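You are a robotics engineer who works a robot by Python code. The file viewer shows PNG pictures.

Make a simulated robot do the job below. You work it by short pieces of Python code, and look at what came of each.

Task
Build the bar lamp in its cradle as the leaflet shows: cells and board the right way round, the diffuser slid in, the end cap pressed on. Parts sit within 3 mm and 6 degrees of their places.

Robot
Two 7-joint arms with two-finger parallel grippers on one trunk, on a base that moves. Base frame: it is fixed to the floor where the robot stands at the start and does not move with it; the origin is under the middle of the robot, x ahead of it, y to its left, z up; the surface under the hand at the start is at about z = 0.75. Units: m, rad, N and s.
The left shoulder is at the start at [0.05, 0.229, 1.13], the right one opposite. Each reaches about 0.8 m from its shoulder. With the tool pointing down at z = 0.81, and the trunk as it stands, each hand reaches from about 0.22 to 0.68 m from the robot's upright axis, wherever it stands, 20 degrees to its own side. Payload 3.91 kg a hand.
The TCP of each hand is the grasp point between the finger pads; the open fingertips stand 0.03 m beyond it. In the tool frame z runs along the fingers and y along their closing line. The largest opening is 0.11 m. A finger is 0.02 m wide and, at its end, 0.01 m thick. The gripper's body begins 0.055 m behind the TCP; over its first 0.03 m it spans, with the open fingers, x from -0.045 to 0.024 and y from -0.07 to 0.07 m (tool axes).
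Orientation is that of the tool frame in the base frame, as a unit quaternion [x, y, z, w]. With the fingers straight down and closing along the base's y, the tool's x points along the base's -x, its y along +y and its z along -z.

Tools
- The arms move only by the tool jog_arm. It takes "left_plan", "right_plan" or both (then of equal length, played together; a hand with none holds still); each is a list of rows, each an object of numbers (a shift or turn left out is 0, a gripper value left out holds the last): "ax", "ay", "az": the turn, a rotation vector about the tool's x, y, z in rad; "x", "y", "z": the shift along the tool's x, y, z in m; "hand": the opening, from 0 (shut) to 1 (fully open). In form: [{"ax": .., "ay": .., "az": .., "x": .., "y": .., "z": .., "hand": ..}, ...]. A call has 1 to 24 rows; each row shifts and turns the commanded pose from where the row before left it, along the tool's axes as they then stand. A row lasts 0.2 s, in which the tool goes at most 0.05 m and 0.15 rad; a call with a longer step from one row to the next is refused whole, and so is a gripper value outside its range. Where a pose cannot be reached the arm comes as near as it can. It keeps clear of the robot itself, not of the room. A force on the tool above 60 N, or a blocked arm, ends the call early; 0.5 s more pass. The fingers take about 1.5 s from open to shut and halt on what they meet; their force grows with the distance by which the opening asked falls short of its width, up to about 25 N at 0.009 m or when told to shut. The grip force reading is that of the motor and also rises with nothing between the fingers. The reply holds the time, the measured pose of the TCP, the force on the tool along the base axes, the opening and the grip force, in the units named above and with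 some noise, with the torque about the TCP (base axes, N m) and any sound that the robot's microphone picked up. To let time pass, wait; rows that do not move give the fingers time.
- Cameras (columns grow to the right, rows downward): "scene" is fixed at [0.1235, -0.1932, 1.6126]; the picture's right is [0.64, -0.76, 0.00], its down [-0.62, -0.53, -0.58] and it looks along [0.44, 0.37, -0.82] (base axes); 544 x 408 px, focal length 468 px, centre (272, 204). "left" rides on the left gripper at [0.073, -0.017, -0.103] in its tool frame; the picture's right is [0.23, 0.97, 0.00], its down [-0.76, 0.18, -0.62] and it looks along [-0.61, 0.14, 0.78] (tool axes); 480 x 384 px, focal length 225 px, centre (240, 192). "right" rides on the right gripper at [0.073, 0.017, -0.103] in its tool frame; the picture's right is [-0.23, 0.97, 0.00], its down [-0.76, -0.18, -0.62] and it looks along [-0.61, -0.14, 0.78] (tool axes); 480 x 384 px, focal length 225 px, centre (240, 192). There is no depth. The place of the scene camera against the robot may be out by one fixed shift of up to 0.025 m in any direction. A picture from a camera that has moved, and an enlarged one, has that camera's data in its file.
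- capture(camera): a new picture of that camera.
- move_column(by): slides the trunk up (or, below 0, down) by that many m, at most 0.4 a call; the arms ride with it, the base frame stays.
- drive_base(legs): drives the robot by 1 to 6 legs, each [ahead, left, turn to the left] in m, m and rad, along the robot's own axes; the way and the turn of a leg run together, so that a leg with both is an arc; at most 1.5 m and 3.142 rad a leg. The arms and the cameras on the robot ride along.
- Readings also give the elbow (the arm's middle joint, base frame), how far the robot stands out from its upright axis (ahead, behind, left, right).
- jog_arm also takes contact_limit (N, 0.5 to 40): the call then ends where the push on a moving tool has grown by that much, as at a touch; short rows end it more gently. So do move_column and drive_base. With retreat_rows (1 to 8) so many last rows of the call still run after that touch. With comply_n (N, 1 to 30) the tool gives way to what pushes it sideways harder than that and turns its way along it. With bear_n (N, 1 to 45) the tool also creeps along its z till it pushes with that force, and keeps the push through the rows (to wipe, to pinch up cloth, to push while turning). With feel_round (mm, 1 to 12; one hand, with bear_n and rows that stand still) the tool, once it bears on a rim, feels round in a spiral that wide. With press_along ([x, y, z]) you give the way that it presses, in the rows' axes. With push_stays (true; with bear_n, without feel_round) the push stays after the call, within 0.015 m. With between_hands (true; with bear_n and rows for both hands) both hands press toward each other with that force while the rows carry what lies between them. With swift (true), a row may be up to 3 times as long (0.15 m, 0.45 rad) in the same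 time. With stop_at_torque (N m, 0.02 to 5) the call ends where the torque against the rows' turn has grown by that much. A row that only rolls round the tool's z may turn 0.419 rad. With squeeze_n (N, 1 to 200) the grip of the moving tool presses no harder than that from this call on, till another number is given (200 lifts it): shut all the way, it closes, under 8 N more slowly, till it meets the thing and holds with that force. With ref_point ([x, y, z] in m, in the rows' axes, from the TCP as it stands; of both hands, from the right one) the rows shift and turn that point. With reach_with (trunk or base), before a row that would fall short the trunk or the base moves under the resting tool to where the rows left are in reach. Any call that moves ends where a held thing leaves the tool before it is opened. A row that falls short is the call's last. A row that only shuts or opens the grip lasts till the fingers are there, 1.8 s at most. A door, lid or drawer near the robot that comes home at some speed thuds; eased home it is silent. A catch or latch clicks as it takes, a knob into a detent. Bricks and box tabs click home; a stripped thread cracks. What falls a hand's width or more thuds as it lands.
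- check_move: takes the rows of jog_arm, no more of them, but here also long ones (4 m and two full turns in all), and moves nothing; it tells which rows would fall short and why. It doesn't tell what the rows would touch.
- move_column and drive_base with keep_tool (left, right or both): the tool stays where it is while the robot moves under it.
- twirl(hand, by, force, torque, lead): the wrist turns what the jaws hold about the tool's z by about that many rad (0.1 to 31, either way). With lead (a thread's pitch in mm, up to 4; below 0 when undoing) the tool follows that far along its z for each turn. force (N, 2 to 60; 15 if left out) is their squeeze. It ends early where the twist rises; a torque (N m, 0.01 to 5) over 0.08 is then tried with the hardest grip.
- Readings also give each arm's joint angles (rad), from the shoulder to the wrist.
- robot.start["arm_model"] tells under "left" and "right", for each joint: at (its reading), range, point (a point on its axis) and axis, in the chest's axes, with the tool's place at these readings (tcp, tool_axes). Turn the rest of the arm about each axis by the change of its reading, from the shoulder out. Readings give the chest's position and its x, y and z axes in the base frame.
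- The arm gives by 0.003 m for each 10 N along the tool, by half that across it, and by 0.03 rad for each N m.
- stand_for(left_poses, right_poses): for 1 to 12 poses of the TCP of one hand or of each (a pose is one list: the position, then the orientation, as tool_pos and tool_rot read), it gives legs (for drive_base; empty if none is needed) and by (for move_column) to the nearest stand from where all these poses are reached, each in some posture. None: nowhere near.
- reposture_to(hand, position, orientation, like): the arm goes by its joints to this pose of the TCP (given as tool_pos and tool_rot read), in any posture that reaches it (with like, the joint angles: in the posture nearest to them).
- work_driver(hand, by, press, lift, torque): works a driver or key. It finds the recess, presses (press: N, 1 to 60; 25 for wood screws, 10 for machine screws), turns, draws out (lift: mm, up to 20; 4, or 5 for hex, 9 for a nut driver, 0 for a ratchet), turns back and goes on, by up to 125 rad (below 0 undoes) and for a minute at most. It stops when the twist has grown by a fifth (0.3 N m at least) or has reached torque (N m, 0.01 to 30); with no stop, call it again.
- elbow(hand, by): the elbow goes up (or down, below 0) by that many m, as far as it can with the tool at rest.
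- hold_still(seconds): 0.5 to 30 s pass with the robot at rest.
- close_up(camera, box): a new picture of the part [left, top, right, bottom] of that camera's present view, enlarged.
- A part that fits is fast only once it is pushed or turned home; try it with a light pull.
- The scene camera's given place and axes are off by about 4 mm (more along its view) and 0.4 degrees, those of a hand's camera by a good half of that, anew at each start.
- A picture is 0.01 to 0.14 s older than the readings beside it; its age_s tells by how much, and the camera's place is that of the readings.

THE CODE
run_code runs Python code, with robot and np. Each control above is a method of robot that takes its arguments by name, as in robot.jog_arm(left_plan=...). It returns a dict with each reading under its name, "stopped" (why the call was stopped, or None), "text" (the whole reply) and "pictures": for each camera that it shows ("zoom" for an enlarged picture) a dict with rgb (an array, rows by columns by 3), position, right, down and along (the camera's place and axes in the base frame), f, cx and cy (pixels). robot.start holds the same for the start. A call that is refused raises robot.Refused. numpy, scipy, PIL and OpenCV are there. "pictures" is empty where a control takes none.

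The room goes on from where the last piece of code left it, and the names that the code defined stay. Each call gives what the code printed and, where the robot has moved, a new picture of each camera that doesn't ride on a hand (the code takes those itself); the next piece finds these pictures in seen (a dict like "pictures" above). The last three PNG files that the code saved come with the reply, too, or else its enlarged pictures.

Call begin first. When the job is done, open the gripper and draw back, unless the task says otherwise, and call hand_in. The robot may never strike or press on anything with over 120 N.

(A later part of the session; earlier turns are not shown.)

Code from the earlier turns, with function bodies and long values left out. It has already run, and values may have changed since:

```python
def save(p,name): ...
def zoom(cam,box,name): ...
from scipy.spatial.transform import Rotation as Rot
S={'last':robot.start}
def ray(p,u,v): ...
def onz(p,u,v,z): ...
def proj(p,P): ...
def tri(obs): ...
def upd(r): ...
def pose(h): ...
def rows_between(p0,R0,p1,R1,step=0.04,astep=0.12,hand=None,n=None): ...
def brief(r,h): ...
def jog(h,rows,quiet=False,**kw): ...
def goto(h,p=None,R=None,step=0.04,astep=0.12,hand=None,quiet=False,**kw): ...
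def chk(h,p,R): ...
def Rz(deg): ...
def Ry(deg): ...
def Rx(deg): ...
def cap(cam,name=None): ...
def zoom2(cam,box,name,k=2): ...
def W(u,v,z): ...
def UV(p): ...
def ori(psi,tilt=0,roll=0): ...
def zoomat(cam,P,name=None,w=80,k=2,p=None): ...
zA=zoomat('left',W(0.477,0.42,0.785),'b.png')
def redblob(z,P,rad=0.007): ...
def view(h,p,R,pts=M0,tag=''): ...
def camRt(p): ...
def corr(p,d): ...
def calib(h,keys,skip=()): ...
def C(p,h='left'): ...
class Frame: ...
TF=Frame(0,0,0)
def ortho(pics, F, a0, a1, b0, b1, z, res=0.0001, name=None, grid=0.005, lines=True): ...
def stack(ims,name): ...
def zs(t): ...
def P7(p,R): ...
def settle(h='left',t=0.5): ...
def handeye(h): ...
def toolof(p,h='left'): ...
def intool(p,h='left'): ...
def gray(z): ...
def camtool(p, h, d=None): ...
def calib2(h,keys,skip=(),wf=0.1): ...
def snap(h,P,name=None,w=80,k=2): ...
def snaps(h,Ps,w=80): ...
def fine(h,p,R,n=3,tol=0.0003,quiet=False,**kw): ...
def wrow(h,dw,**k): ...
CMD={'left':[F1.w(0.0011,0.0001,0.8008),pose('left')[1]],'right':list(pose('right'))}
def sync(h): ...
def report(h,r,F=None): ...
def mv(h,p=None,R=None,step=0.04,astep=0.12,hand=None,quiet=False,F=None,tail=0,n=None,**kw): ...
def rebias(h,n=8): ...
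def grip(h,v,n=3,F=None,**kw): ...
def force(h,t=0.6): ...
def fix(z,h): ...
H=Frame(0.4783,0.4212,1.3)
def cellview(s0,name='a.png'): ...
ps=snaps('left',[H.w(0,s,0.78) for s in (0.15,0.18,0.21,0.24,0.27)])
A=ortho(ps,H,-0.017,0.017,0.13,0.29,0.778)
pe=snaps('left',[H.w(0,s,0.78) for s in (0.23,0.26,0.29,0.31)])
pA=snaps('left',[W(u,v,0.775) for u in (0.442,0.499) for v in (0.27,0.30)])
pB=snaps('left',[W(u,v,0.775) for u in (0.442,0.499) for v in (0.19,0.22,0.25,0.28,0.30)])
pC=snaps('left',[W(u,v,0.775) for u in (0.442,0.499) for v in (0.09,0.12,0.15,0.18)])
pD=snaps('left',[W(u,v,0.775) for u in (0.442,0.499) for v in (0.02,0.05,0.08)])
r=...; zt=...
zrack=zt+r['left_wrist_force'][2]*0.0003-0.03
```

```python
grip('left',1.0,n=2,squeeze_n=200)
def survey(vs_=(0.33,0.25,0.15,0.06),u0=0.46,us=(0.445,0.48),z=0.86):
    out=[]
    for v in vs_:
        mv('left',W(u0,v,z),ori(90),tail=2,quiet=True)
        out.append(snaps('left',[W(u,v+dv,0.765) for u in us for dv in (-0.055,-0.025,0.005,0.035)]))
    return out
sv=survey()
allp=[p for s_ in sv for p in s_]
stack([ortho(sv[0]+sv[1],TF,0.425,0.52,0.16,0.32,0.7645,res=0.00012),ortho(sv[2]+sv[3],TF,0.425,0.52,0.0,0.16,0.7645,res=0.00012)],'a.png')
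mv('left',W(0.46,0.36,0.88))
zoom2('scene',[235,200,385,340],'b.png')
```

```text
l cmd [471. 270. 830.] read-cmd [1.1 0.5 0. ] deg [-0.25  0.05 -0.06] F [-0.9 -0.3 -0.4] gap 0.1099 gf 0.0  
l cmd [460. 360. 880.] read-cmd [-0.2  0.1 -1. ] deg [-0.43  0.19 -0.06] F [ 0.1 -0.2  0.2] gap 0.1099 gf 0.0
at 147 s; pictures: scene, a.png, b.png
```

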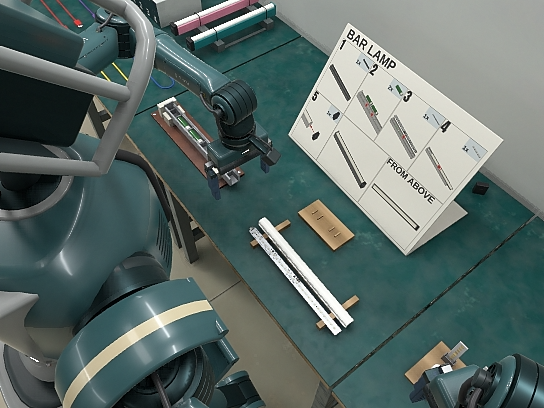

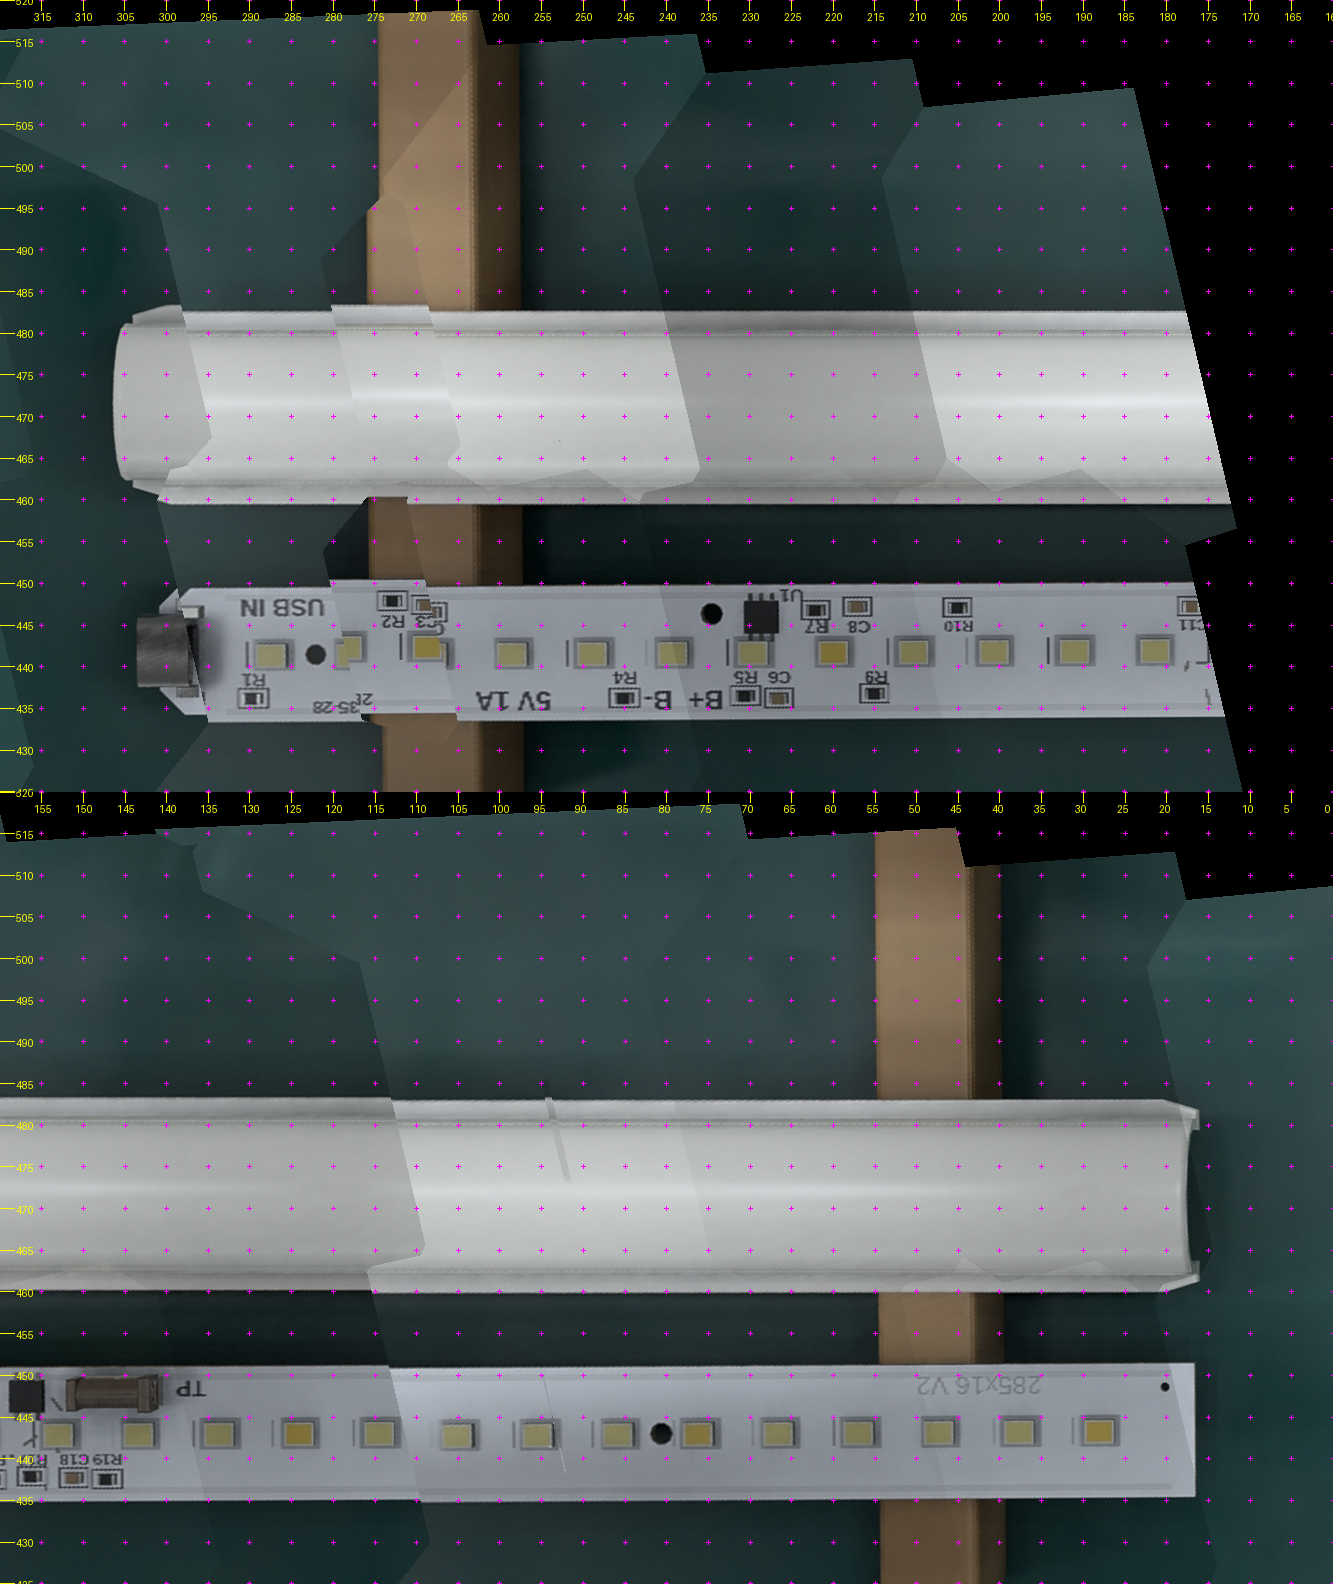

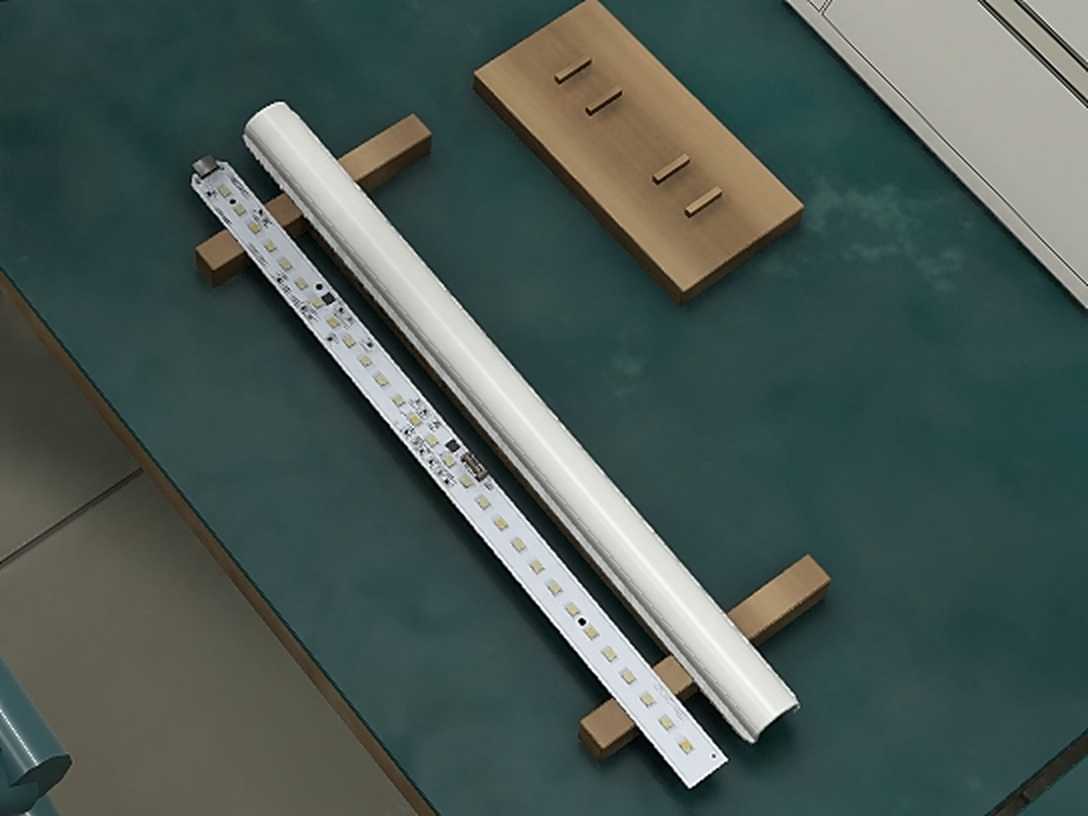

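```python
mv('left',W(0.47,0.38,0.89),ori(180))
mv('left',W(0.47,0.36,0.87),ori(265))
mv('left',W(0.47,0.34,0.82),ori(265,35),tail=3)
zp1=snap('left',W(0.4715,0.304,0.768),'a.png',w=80)
zp2=snap('left',W(0.442,0.301,0.766),'b.png',w=80)
print(S['last']['left_joint angles'])
```

```text
l cmd [470. 380. 890.] read-cmd [ 1.6  1.2 -1.3] deg [-0.21 -0.14 -0.14] F [-0.1 -1.1 -0.3] gap 0.1099 gf 0.0  
l cmd [470. 360. 870.] read-cmd [ 1.6 -0.  -2.1] deg [ 0.    0.   -0.06] F [ 0.3 -1.1  0.3] gap 0.1099 gf 0.1  
l cmd [470. 340. 820.] read-cmd [1.3 0.5 0. ] deg [-0.03  0.02  0.14] F [-0.4  0.   0.1] gap 0.1099 gf 0.1  
[0.787, 0.876, -1.157, 1.984, -1.693, 1.084, 2.389]
at 155 s; pictures: scene, a.png, b.png
```

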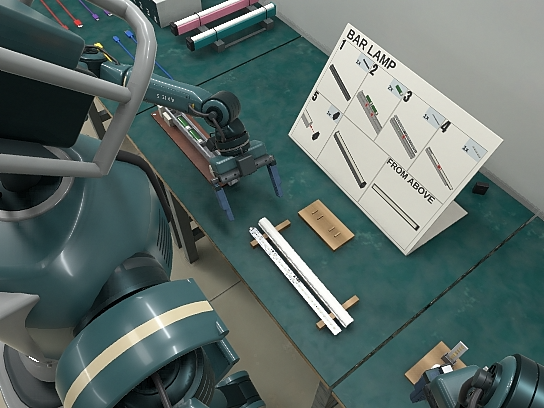

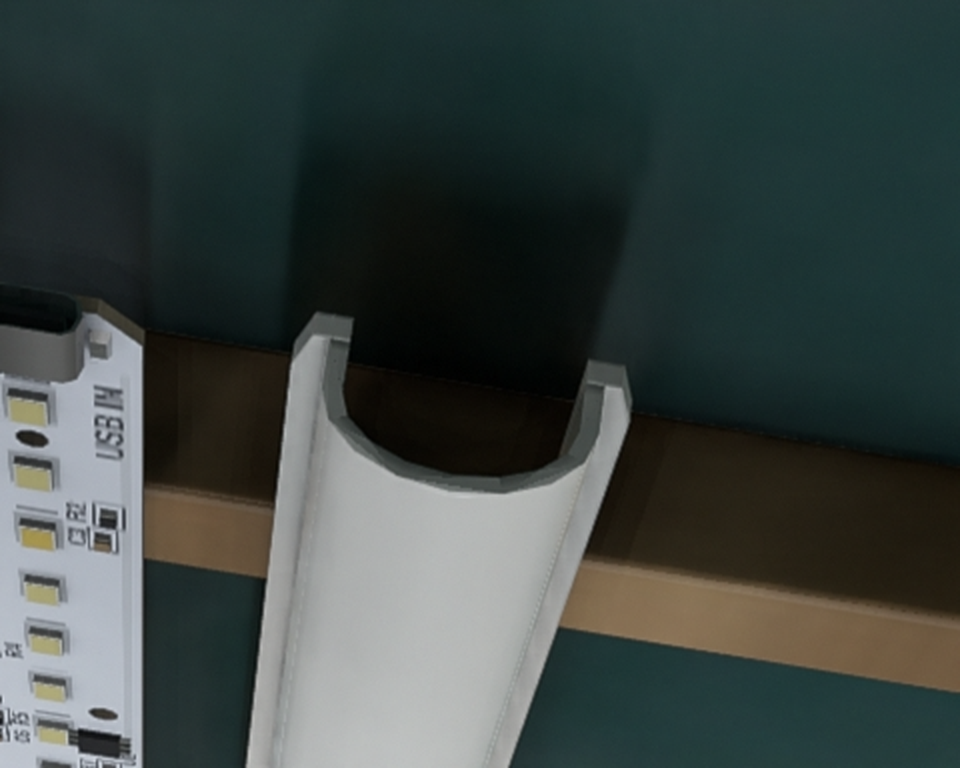

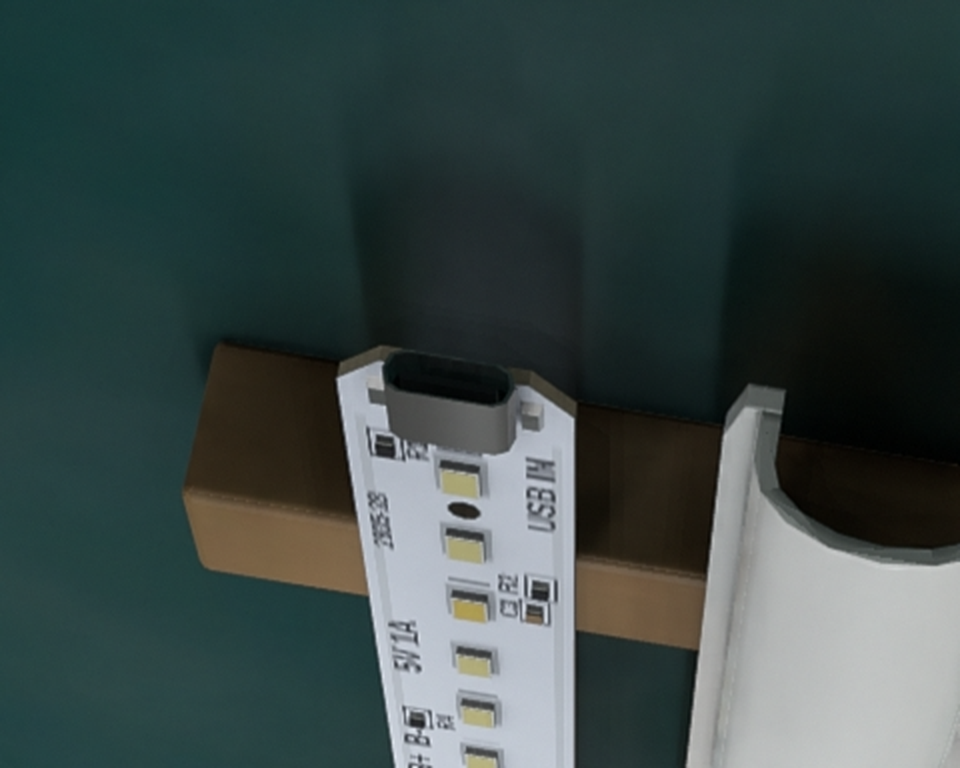

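```python
def onplane(p,u,v,F,b):
    o,d=ray(p,u,v); o=F.l(o); d=F.R.inv().apply(d); return o+d*(b-o[1])/d[1]
print('diffuser')
for n,(a,b) in dict(flbotL=(316,312),flbotLin=(353,317),fltopL=(311,332),flbotR=(626,366),flbotRin=(589,360),fltopR=(623,389),wallL=(330,341),wallLtop=(326,410),wallRtop=(594,452),wallR=(604,388),apex=(455,490),apexin=(458,477)).items():
    print(n,onplane(zp1,a/2,b/2,TF,0.3038)*1000)
print('groove')
for n,(a,b) in dict(botL=(265,123),botR=(701,218),wallL=(211,410),wallLin=(277,424),gL0=(236,418),gL1=(229,456),lipLin=(264,467),lipLtop=(197,479),lipLtopin=(247,489),wallR=(663,503),wallRin=(596,488),gR0=(639,503),gR1=(634,538),lipRin=(597,535),lipRtop=(655,572),lipRtopin=(608,560),flL=(338,168),flR=(620,228)).items():
    print(n,onplane(C(zA),a/2,b/2,H,0.0)*1000)
```

```text
diffuser
flbotL [460.6349 303.8    764.2593]
flbotLin [463.0658 303.8    764.1523]
fltopL [460.5241 303.8    765.7862]
flbotR [481.2582 303.8    764.2516]
flbotRin [478.7845 303.8    764.2854]
fltopR [481.2483 303.8    765.9845]
wallL [461.8349 303.8    766.2015]
wallLtop [462.2874 303.8    771.241 ]
wallRtop [479.8737 303.8    770.9401]
wallR [479.9982 303.8    766.1538]
apex [471.2709 303.8    775.3694]
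apexin [471.3438 303.8    774.4088]
groove
botL [ 13.0197   0.     769.0615]
botR [-13.9496   0.     768.9633]
wallL [ 12.9884   0.     788.9133]
wallLin [  9.1247   0.     788.9308]
gL0 [ 11.4991   0.     789.093 ]
gL1 [ 11.494    0.     791.6117]
lipLin [  9.4173   0.     791.8524]
lipLtop [ 13.0377   0.     793.4835]
lipLtopin [ 10.145    0.     793.4681]
wallR [-13.9006   0.     788.8466]
wallRin [ -9.8362   0.     788.7774]
gR0 [-12.4844   0.     789.1727]
gR1 [-12.4653   0.     791.515 ]
lipRin [-10.2765   0.     791.814 ]
lipRtop [-13.9596   0.     793.4303]
lipRtopin [-11.1186   0.     793.2781]
flL [  8.2704   0.     771.0507]
flR [ -9.096    0.     770.9122]
at 155 s; pictures: none, as the robot has not moved
```

```python
mv('left',W(0.47,0.36,0.87),ori(265))
mv('left',W(0.47,0.33,0.88),ori(180),quiet=True)
mv('left',W(0.47,0.25,0.87),ori(90),hand=0.2)
D0=Frame(0.4715,0.178,0.1)
r=mv('left',D0.w(0,0,0.815),ori(90.1),tail=3,F=D0)
assert abs(r['left_finger_gap']-0.022)<0.001
ps=snaps('left',[D0.w(0,b,0.767) for b in (-0.055,-0.025,0.0,0.03)],w=100)
ortho(ps,D0,-0.04,0.025,-0.07,0.05,0.7655,name='a.png')
print(H.l(ps[0]['tool'][0]),D0.l(ps[0]['tool'][0]))
```

```text
l cmd [470. 360. 870.] read-cmd [ 0.5  0.6 -0.2] deg [-0.1   0.24 -0.06] F [ 0.5 -0.2 -0.3] gap 0.1099 gf 0.1  
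l cmd [470. 250. 870.] read-cmd [2.2 0.7 0.7] deg [ 0.05  0.25 -0.22] F [-0.1 -0.4  0.3] gap 0.0225 gf 0.0  
l cmd [  0.   0. 815.] read-cmd [1.  0.5 1.4] deg [ 0.07  0.09 -0.23] F [-0.5  0.5 -0.7] gap 0.0225 gf 0.0  
[-0.012  -0.243   0.8155] [ 0.0004 -0.0001  0.8155]
at 165 s; pictures: scene, a.png
```

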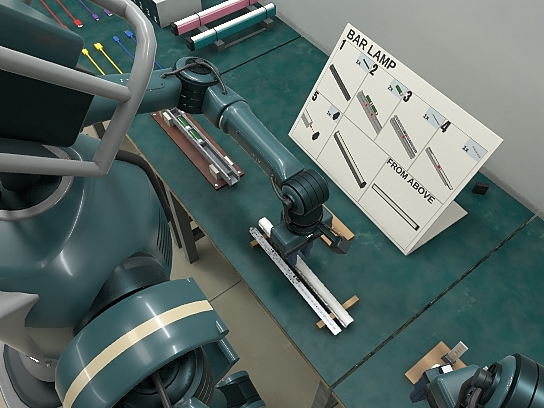

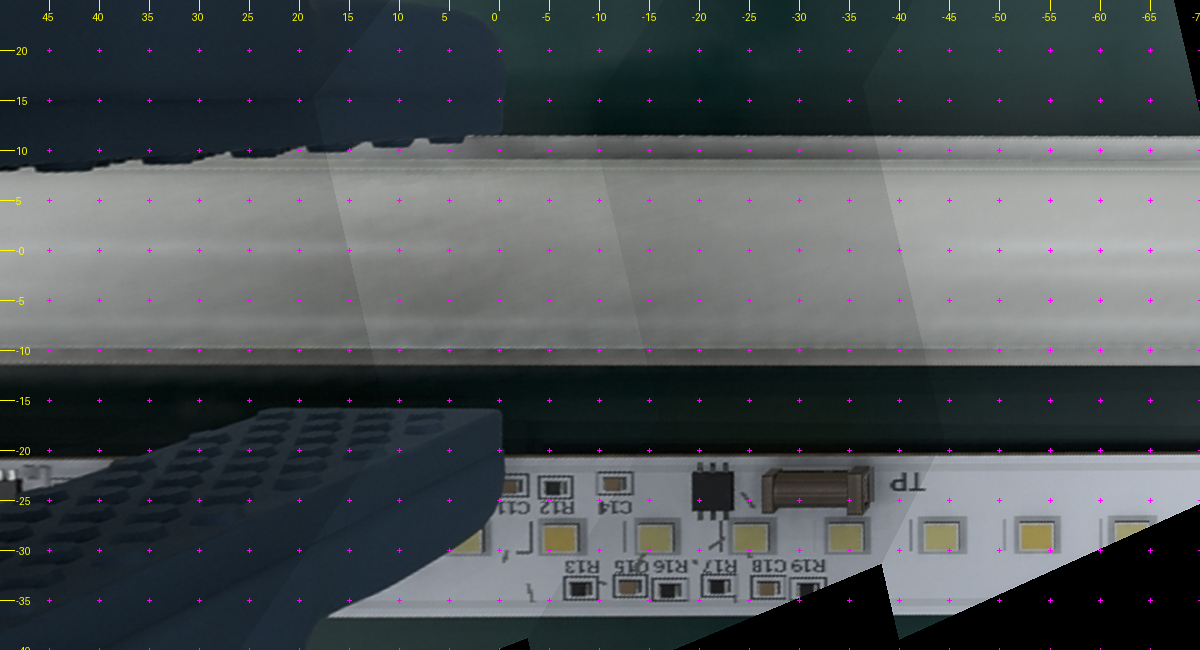

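```python
mv('left',D0.w(-0.0003,0,0.803),step=0.006,tail=3,F=D0)
r=mv('left',D0.w(-0.0003,0,0.7995),step=0.002,tail=4,F=D0)
r=mv('left',D0.w(-0.0003,0,0.7972),step=0.002,tail=5,F=D0)
if abs(r['left_wrist_force'][2])<1.5:
    grip('left',0.0,n=4,squeeze_n=12,F=D0)
zz=snap('left',D0.w(0,0,0.767),'a.png',w=120)
```

```text
l cmd [ -0.3  -0.  803. ] read-cmd [-0.2  0.4  0.3] deg [-0.02  0.16 -0.23] F [ 0.2  0.1 -0.2] gap 0.0225 gf 0.1  
l cmd [ -0.3  -0.  799.5] read-cmd [-0.1 -0.8  1.2] deg [-0.02  0.16 -0.23] F [-0.  -0.2 -0.5] gap 0.0225 gf 0.1  
l cmd [ -0.3  -0.  797.2] read-cmd [ 0.8  0.5 -0.1] deg [-0.02  0.16 -0.23] F [ 0.9  0.  -0.2] gap 0.0225 gf 0.0  
l cmd [ -0.3  -0.  797.2] read-cmd [0.8 0.5 0. ] deg [-0.02  0.16 -0.23] F [ 0.1 -0.3  0. ] gap 0.0175 gf 12.0
at 170 s; pictures: scene, a.png
```

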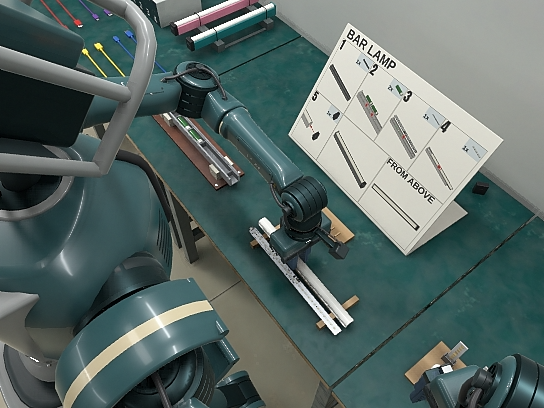

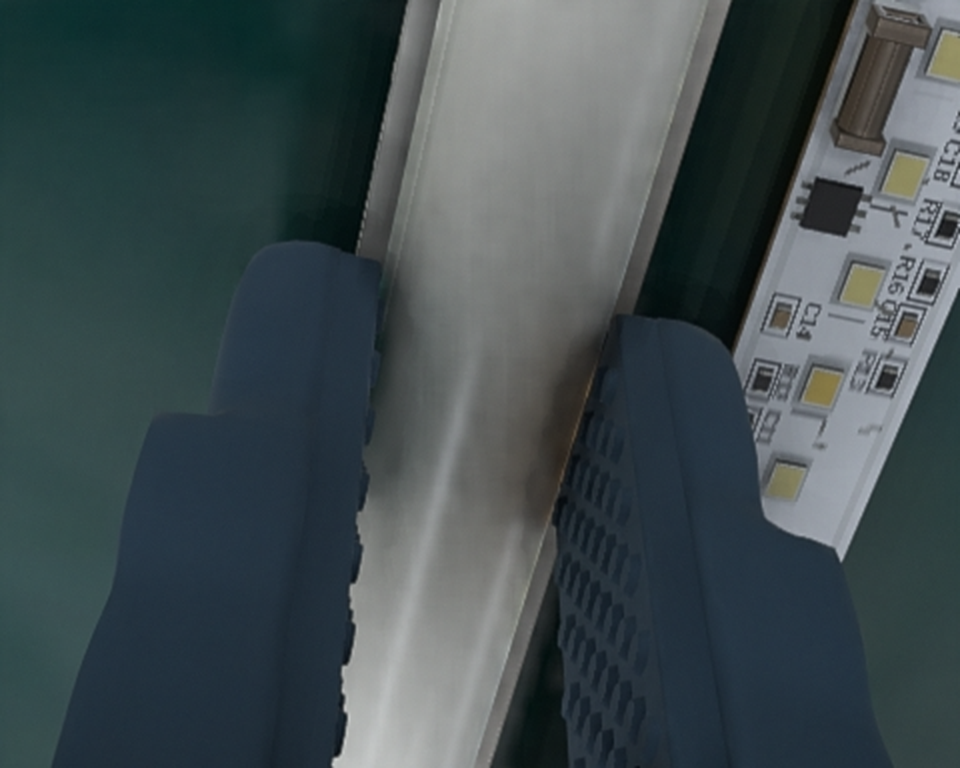

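```python
mv('left',D0.w(-0.0003,0,0.8035),step=0.003,F=D0)
mv('left',D0.w(0.027,0,0.8035),step=0.006,F=D0,tail=2)
zoom2('scene',[235,200,385,340],'a.png')
mv('left',D0.w(0.027,0,0.799),step=0.002,F=D0,tail=3)
for zt in (0.7975,0.7963,0.7951):
    r=mv('left',D0.w(0.027,0,zt),tail=6,F=D0)
    if r['left_wrist_force'][2]>1.2: break
print(zt+r['left_wrist_force'][2]*0.0003)
mv('left',D0.w(0.027,0,0.7972),tail=2,F=D0)
r=grip('left',0.25,n=3,F=D0)
mv('left',D0.w(0.027,0,0.83),step=0.01,F=D0)
B0=Frame(0.4425,0.1595,0.3)
r=mv('left',B0.w(0,0,0.82),ori(90.3),tail=3,F=B0,hand=0.22)
ps=snaps('left',[B0.w(0,b,0.766) for b in (-0.06,-0.03,0.0,0.03)],w=100)
ortho(ps,B0,-0.025,0.025,-0.08,0.05,0.7657,name='b.png'); print(B0.l(ps[0]['tool'][0]))
```

```text
l cmd [ -0.3  -0.  803.5] read-cmd [ 1.   0.  -0.6] deg [-0.02  0.16 -0.23] F [-0.2 -0.4 -0.3] gap 0.0175 gf 12.3  
l cmd [ 27.    0.  803.5] read-cmd [-0.  -0.2  0. ] deg [-0.02  0.16 -0.23] F [ 0.5 -1.6 -0.1] gap 0.0175 gf 11.7  
l cmd [ 27.   0. 799.] read-cmd [ 0.7 -1.2 -0.2] deg [-0.02  0.16 -0.23] F [-0.4  0.   0.4] gap 0.0175 gf 11.7  
l cmd [ 27.    0.  797.5] read-cmd [1.1 0.1 0.2] deg [-0.02  0.16 -0.23] F [-0.3  0.8  0.1] gap 0.0175 gf 12.0  
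l cmd [ 27.    0.  796.3] read-cmd [1.2 0.1 1. ] deg [-0.02  0.16 -0.23] F [ 0.  -0.2  3. ] gap 0.0175 gf 11.9  
0.7972
l cmd [ 27.    0.  797.2] read-cmd [1.  0.1 0.1] deg [-0.02  0.16 -0.23] F [-0.4 -0.6  0.3] gap 0.0175 gf 11.6  
l cmd [ 27.    0.  797.2] read-cmd [1.1 0.1 0.2] deg [-0.02  0.16 -0.23] F [-1.   0.1 -0.8] gap 0.0279 gf 0.1  
l cmd [ 27.   0. 830.] read-cmd [ 1.  -0.1  0.6] deg [-0.02  0.16 -0.23] F [0.2 0.9 0.1] gap 0.0279 gf 0.0  
l cmd [  0.   0. 820.] read-cmd [1.4 0.1 1.6] deg [-0.02  0.16 -0.43] F [-0.7  0.7  0.3] gap 0.0246 gf 0.0  
[ 0.0004 -0.      0.8204]
at 181 s; pictures: scene, a.png, b.png
```

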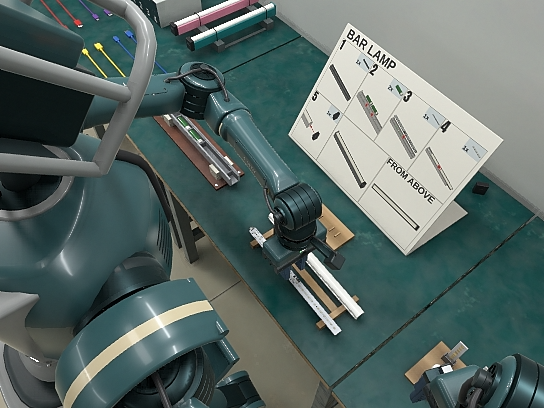

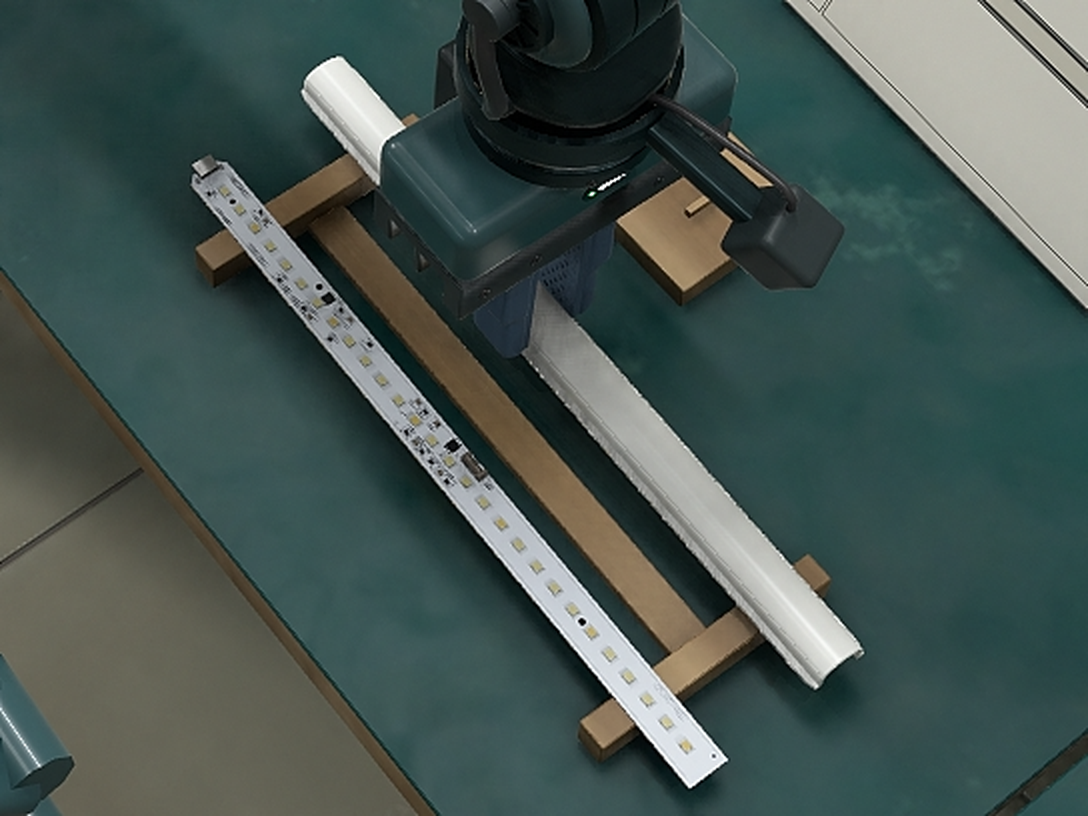

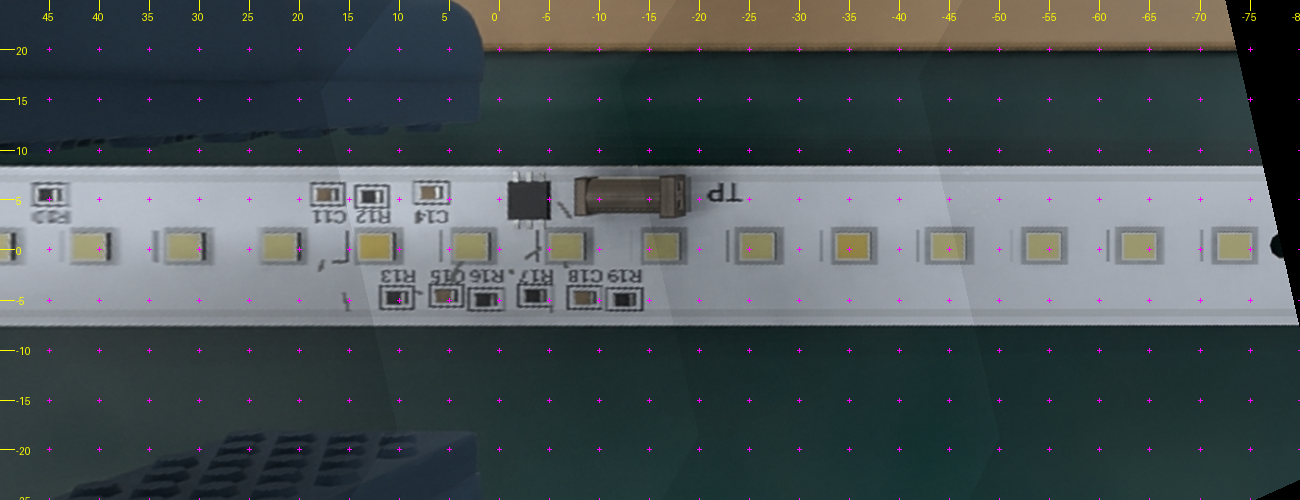

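```python
mv('left',B0.w(0,0,0.802),ori(90.6),step=0.006,tail=2,F=B0,hand=0.19)
r=mv('left',B0.w(0,0,0.7955),step=0.002,tail=4,F=B0)
if abs(r['left_wrist_force'][2])<1.5: r=mv('left',B0.w(0,0,0.7924),step=0.002,tail=4,F=B0)
if abs(r['left_wrist_force'][2])<1.5: grip('left',0.0,n=4,squeeze_n=12,F=B0)
zz=snap('left',B0.w(0,0,0.766),'a.png',w=120)
```

```text
l cmd [  0.   0. 802.] read-cmd [0.  1.  1.9] deg [-0.02  0.16 -0.25] F [-0.4  0.4  0.2] gap 0.0204 gf 0.1  
l cmd [  0.    0.  795.5] read-cmd [ 0.7 -1.   0.8] deg [ 0.07  0.09 -0.25] F [ 0.8 -0.1 -0.1] gap 0.0204 gf 0.0  
l cmd [  0.    0.  792.4] read-cmd [1.1 0.6 1.4] deg [ 0.07  0.09 -0.25] F [ 0.4 -0.1 -0.9] gap 0.0204 gf 0.1  
l cmd [  0.    0.  792.4] read-cmd [1.1 0.6 1.4] deg [ 0.07  0.09 -0.25] F [-0.   0.2  0.3] gap 0.0153 gf 11.5
at 186 s; pictures: scene, a.png
```

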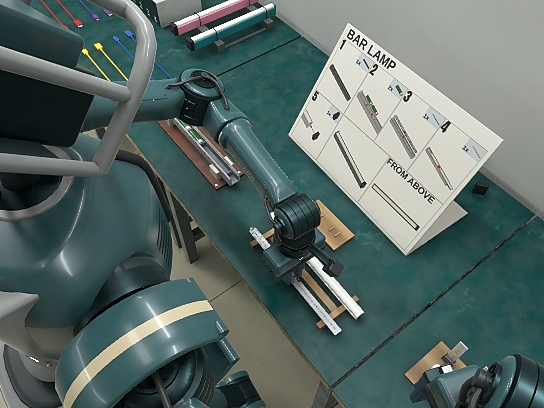

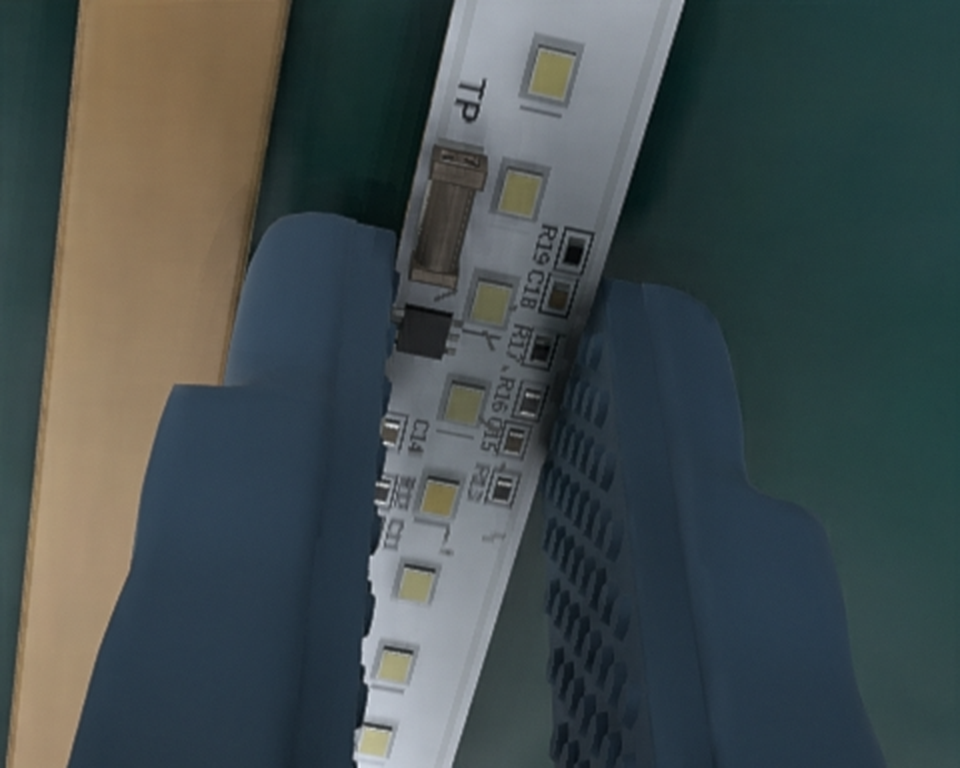

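```python
def toolframe(z):
    pp,Rt=z['tool']; F=Frame(0,0,0); return pp,Rt
def boardshot(name):
    pp,Rt=CMD['left']
    ps=snaps('left',[pp+Rt.apply([x,0,0.027]) for x in (0.062,0.035,0.008,-0.025)],w=90)
    pp,Rt=ps[0]['tool']
    qs=[]
    for p in ps:
        q=dict(p); q['position']=Rt.inv().apply(p['position']-pp)*[1,1,1]
        for k in ('right','down','along'): q[k]=Rt.inv().apply(p[k])
        qs.append(q)
    F=Frame(0,0,0); F.o=np.zeros(3); F.R=Rot.from_matrix(np.array([[0,-1,0],[-1,0,0],[0,0,-1]]).T)
    return ps,qs,ortho(qs,F,-0.015,0.015,-0.08,0.05,-0.0267,name=name)
_,q0,I0=boardshot(None)
mv('left',B0.w(0,0,0.802),step=0.003,F=B0)
r=mv('left',B0.w(0,0,0.87),step=0.012,F=B0,tail=2)
_,q1,I1=boardshot(None); stack([I0,I1],'a.png')
```

```text
l cmd [  0.   0. 802.] read-cmd [1.3 0.5 0.9] deg [ 0.07  0.09 -0.25] F [0.3 0.4 0. ] gap 0.0153 gf 12.0  
l cmd [  0.   0. 870.] read-cmd [0.7 0.4 0.1] deg [ 0.07  0.09 -0.25] F [-0.2 -0.   0.2] gap 0.0153 gf 11.5
at 189 s; pictures: scene, a.png
```

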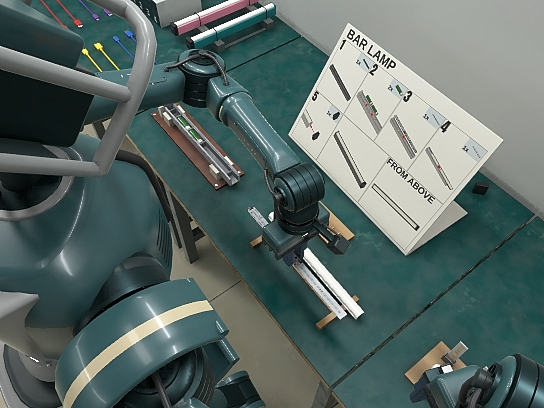

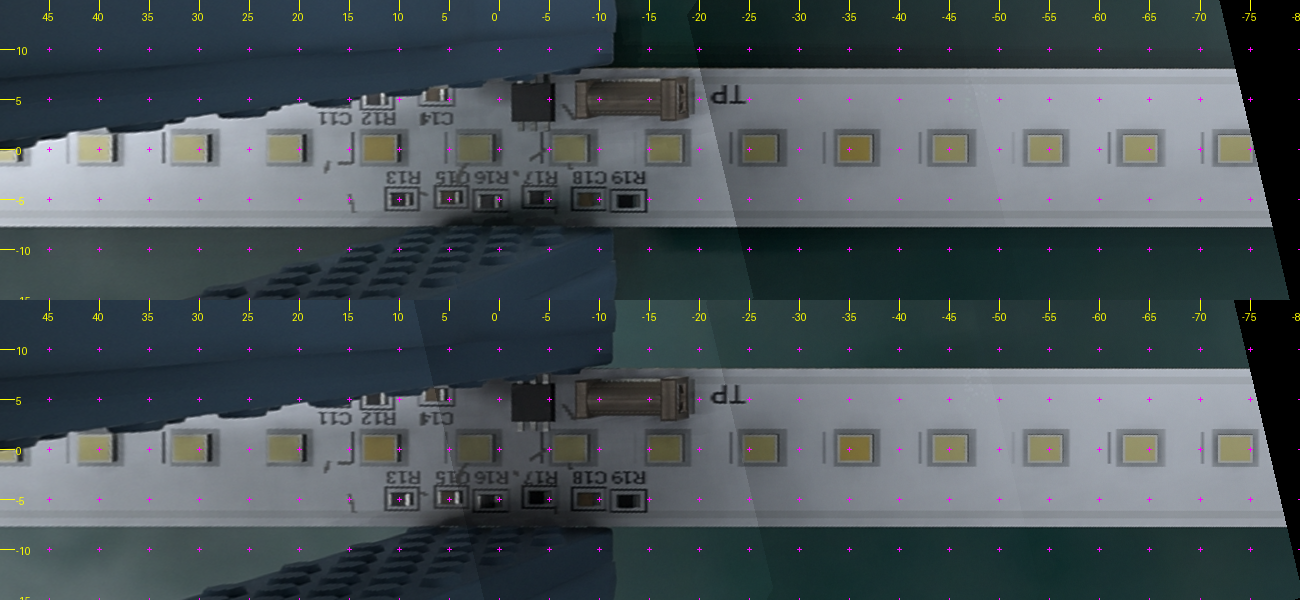

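```python
mv('left',W(0.48,0.36,0.89),step=0.025)
mv('left',W(0.48,0.42,0.89),ori(180),astep=0.08)
mv('left',W(0.48,0.50,0.89),ori(271.3),astep=0.08)
mv('left',H.w(0,0.143,0.87),step=0.02,F=H)
r=mv('left',H.w(0,0.143,0.845),step=0.01,F=H,tail=3)
ps,q1,I1=boardshot(None)
zt=ps[0]['tool'][0][2]; print(H.l(ps[0]['tool'][0]))
stack([I1,ortho(ps,H,-0.02,0.02,0.10,0.23,zt-0.0275),ortho(ps,H,-0.02,0.02,0.10,0.23,0.7935)],'a.png')
```

```text
l cmd [480. 360. 890.] read-cmd [ 0.4 -0.5 -0.6] deg [-0.09  0.07 -0.25] F [-0.  -0.2  0.6] gap 0.0153 gf 11.5  
l cmd [480. 420. 890.] read-cmd [ 3.1  1.3 -0.6] deg [-0.38  0.3  -0.14] F [ 0.1 -0.1  0.6] gap 0.0153 gf 11.5  
l cmd [480. 500. 890.] read-cmd [ 1.9 -0.4 -0.3] deg [-0.2   0.3  -0.05] F [-0.2 -0.   0. ] gap 0.0153 gf 12.2  
l cmd [ -0. 143. 870.] read-cmd [ 1.4 -0.7  0. ] deg [-0.27  0.21 -0.05] F [ 0.4 -0.1  1.1] gap 0.0153 gf 11.6  
l cmd [ -0. 143. 845.] read-cmd [ 0.4  1.1 -0.5] deg [-0.2   0.3  -0.05] F [-0.   0.9 -0.1] gap 0.0153 gf 11.6  
[0.0002 0.1435 0.8447]
at 203 s; pictures: scene, a.png
```

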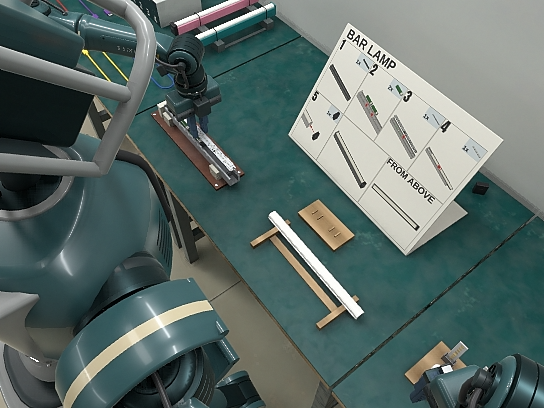

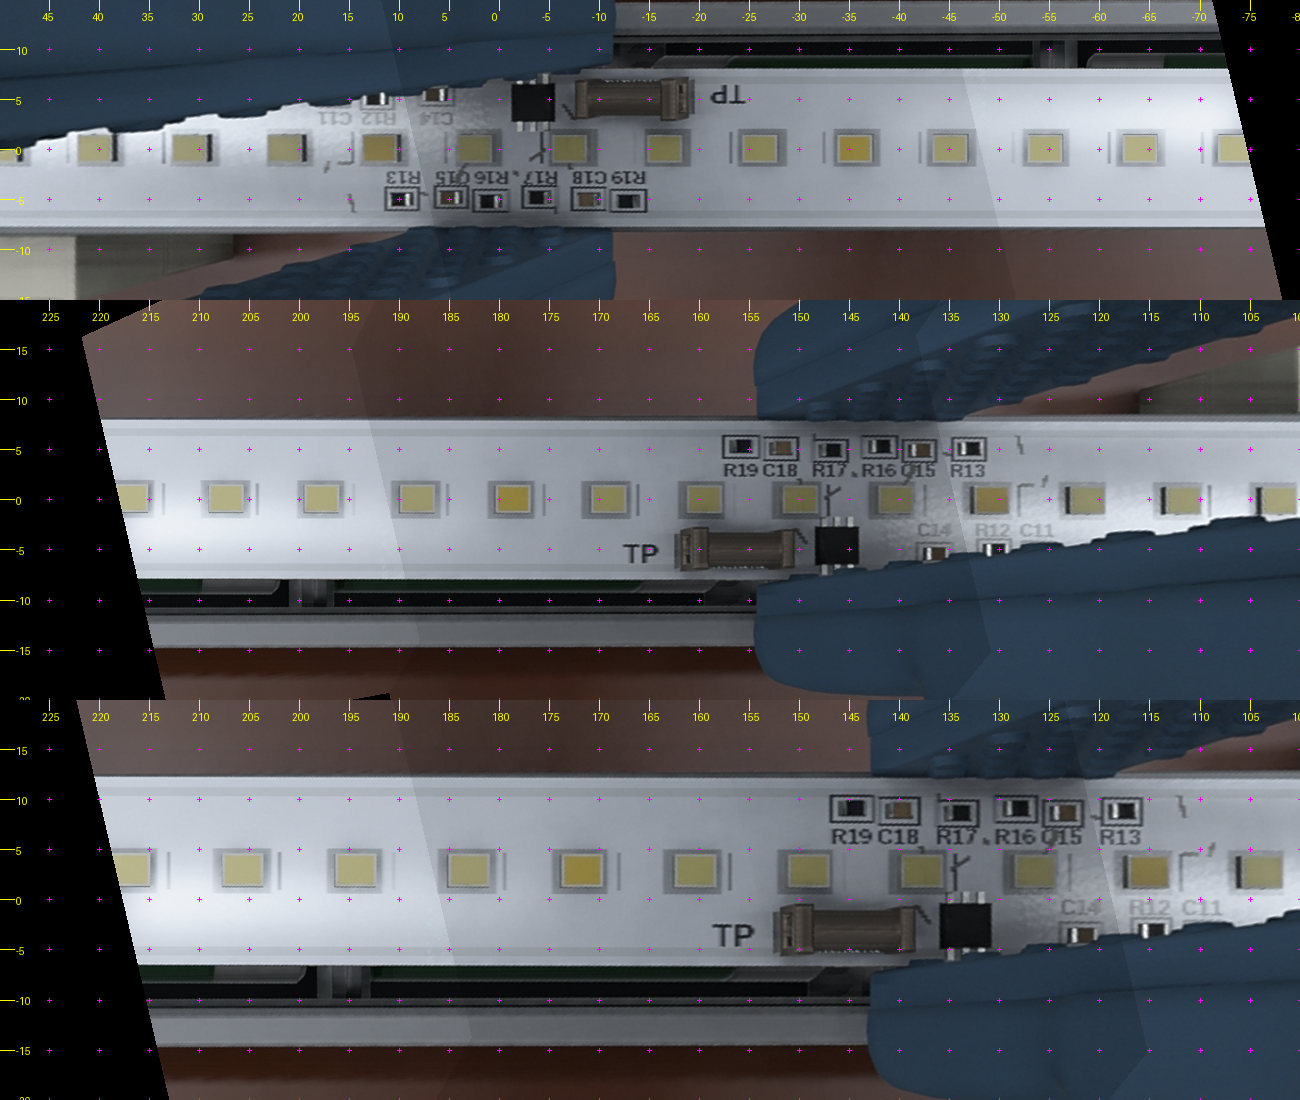

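```python
Rb=Rot.from_rotvec(np.radians(H.R.apply([0.2,-0.25,0])))*ori(271.3)
r=mv('left',H.w(-0.0011,0.144,0.827),Rb,step=0.004,F=H,tail=4)
def boardcheck():
    ps,q1,I1=boardshot(None)
    zt=ps[0]['tool'][0][2]; print(H.l(ps[0]['tool'][0]))
    stack([ortho(ps,H,-0.02,0.02,0.10,0.23,zt-0.0275),ortho(ps,H,-0.02,0.02,0.10,0.23,0.7935)],'a.png')
    zoom2('scene',[140,85,230,153],'b.png'); zoom2('scene',[175,130,265,198],'c.png')
    return ps
ps=boardcheck()
```

```text
l cmd [ -1.1 144.  827. ] read-cmd [ 0.6  0.3 -1.3] deg [ 0.05  0.2  -0.12] F [-0.5  0.1 -0.3] gap 0.0153 gf 11.9  
[-0.0009  0.1441  0.8263]
at 205 s; pictures: scene, a.png, b.png, c.png
```

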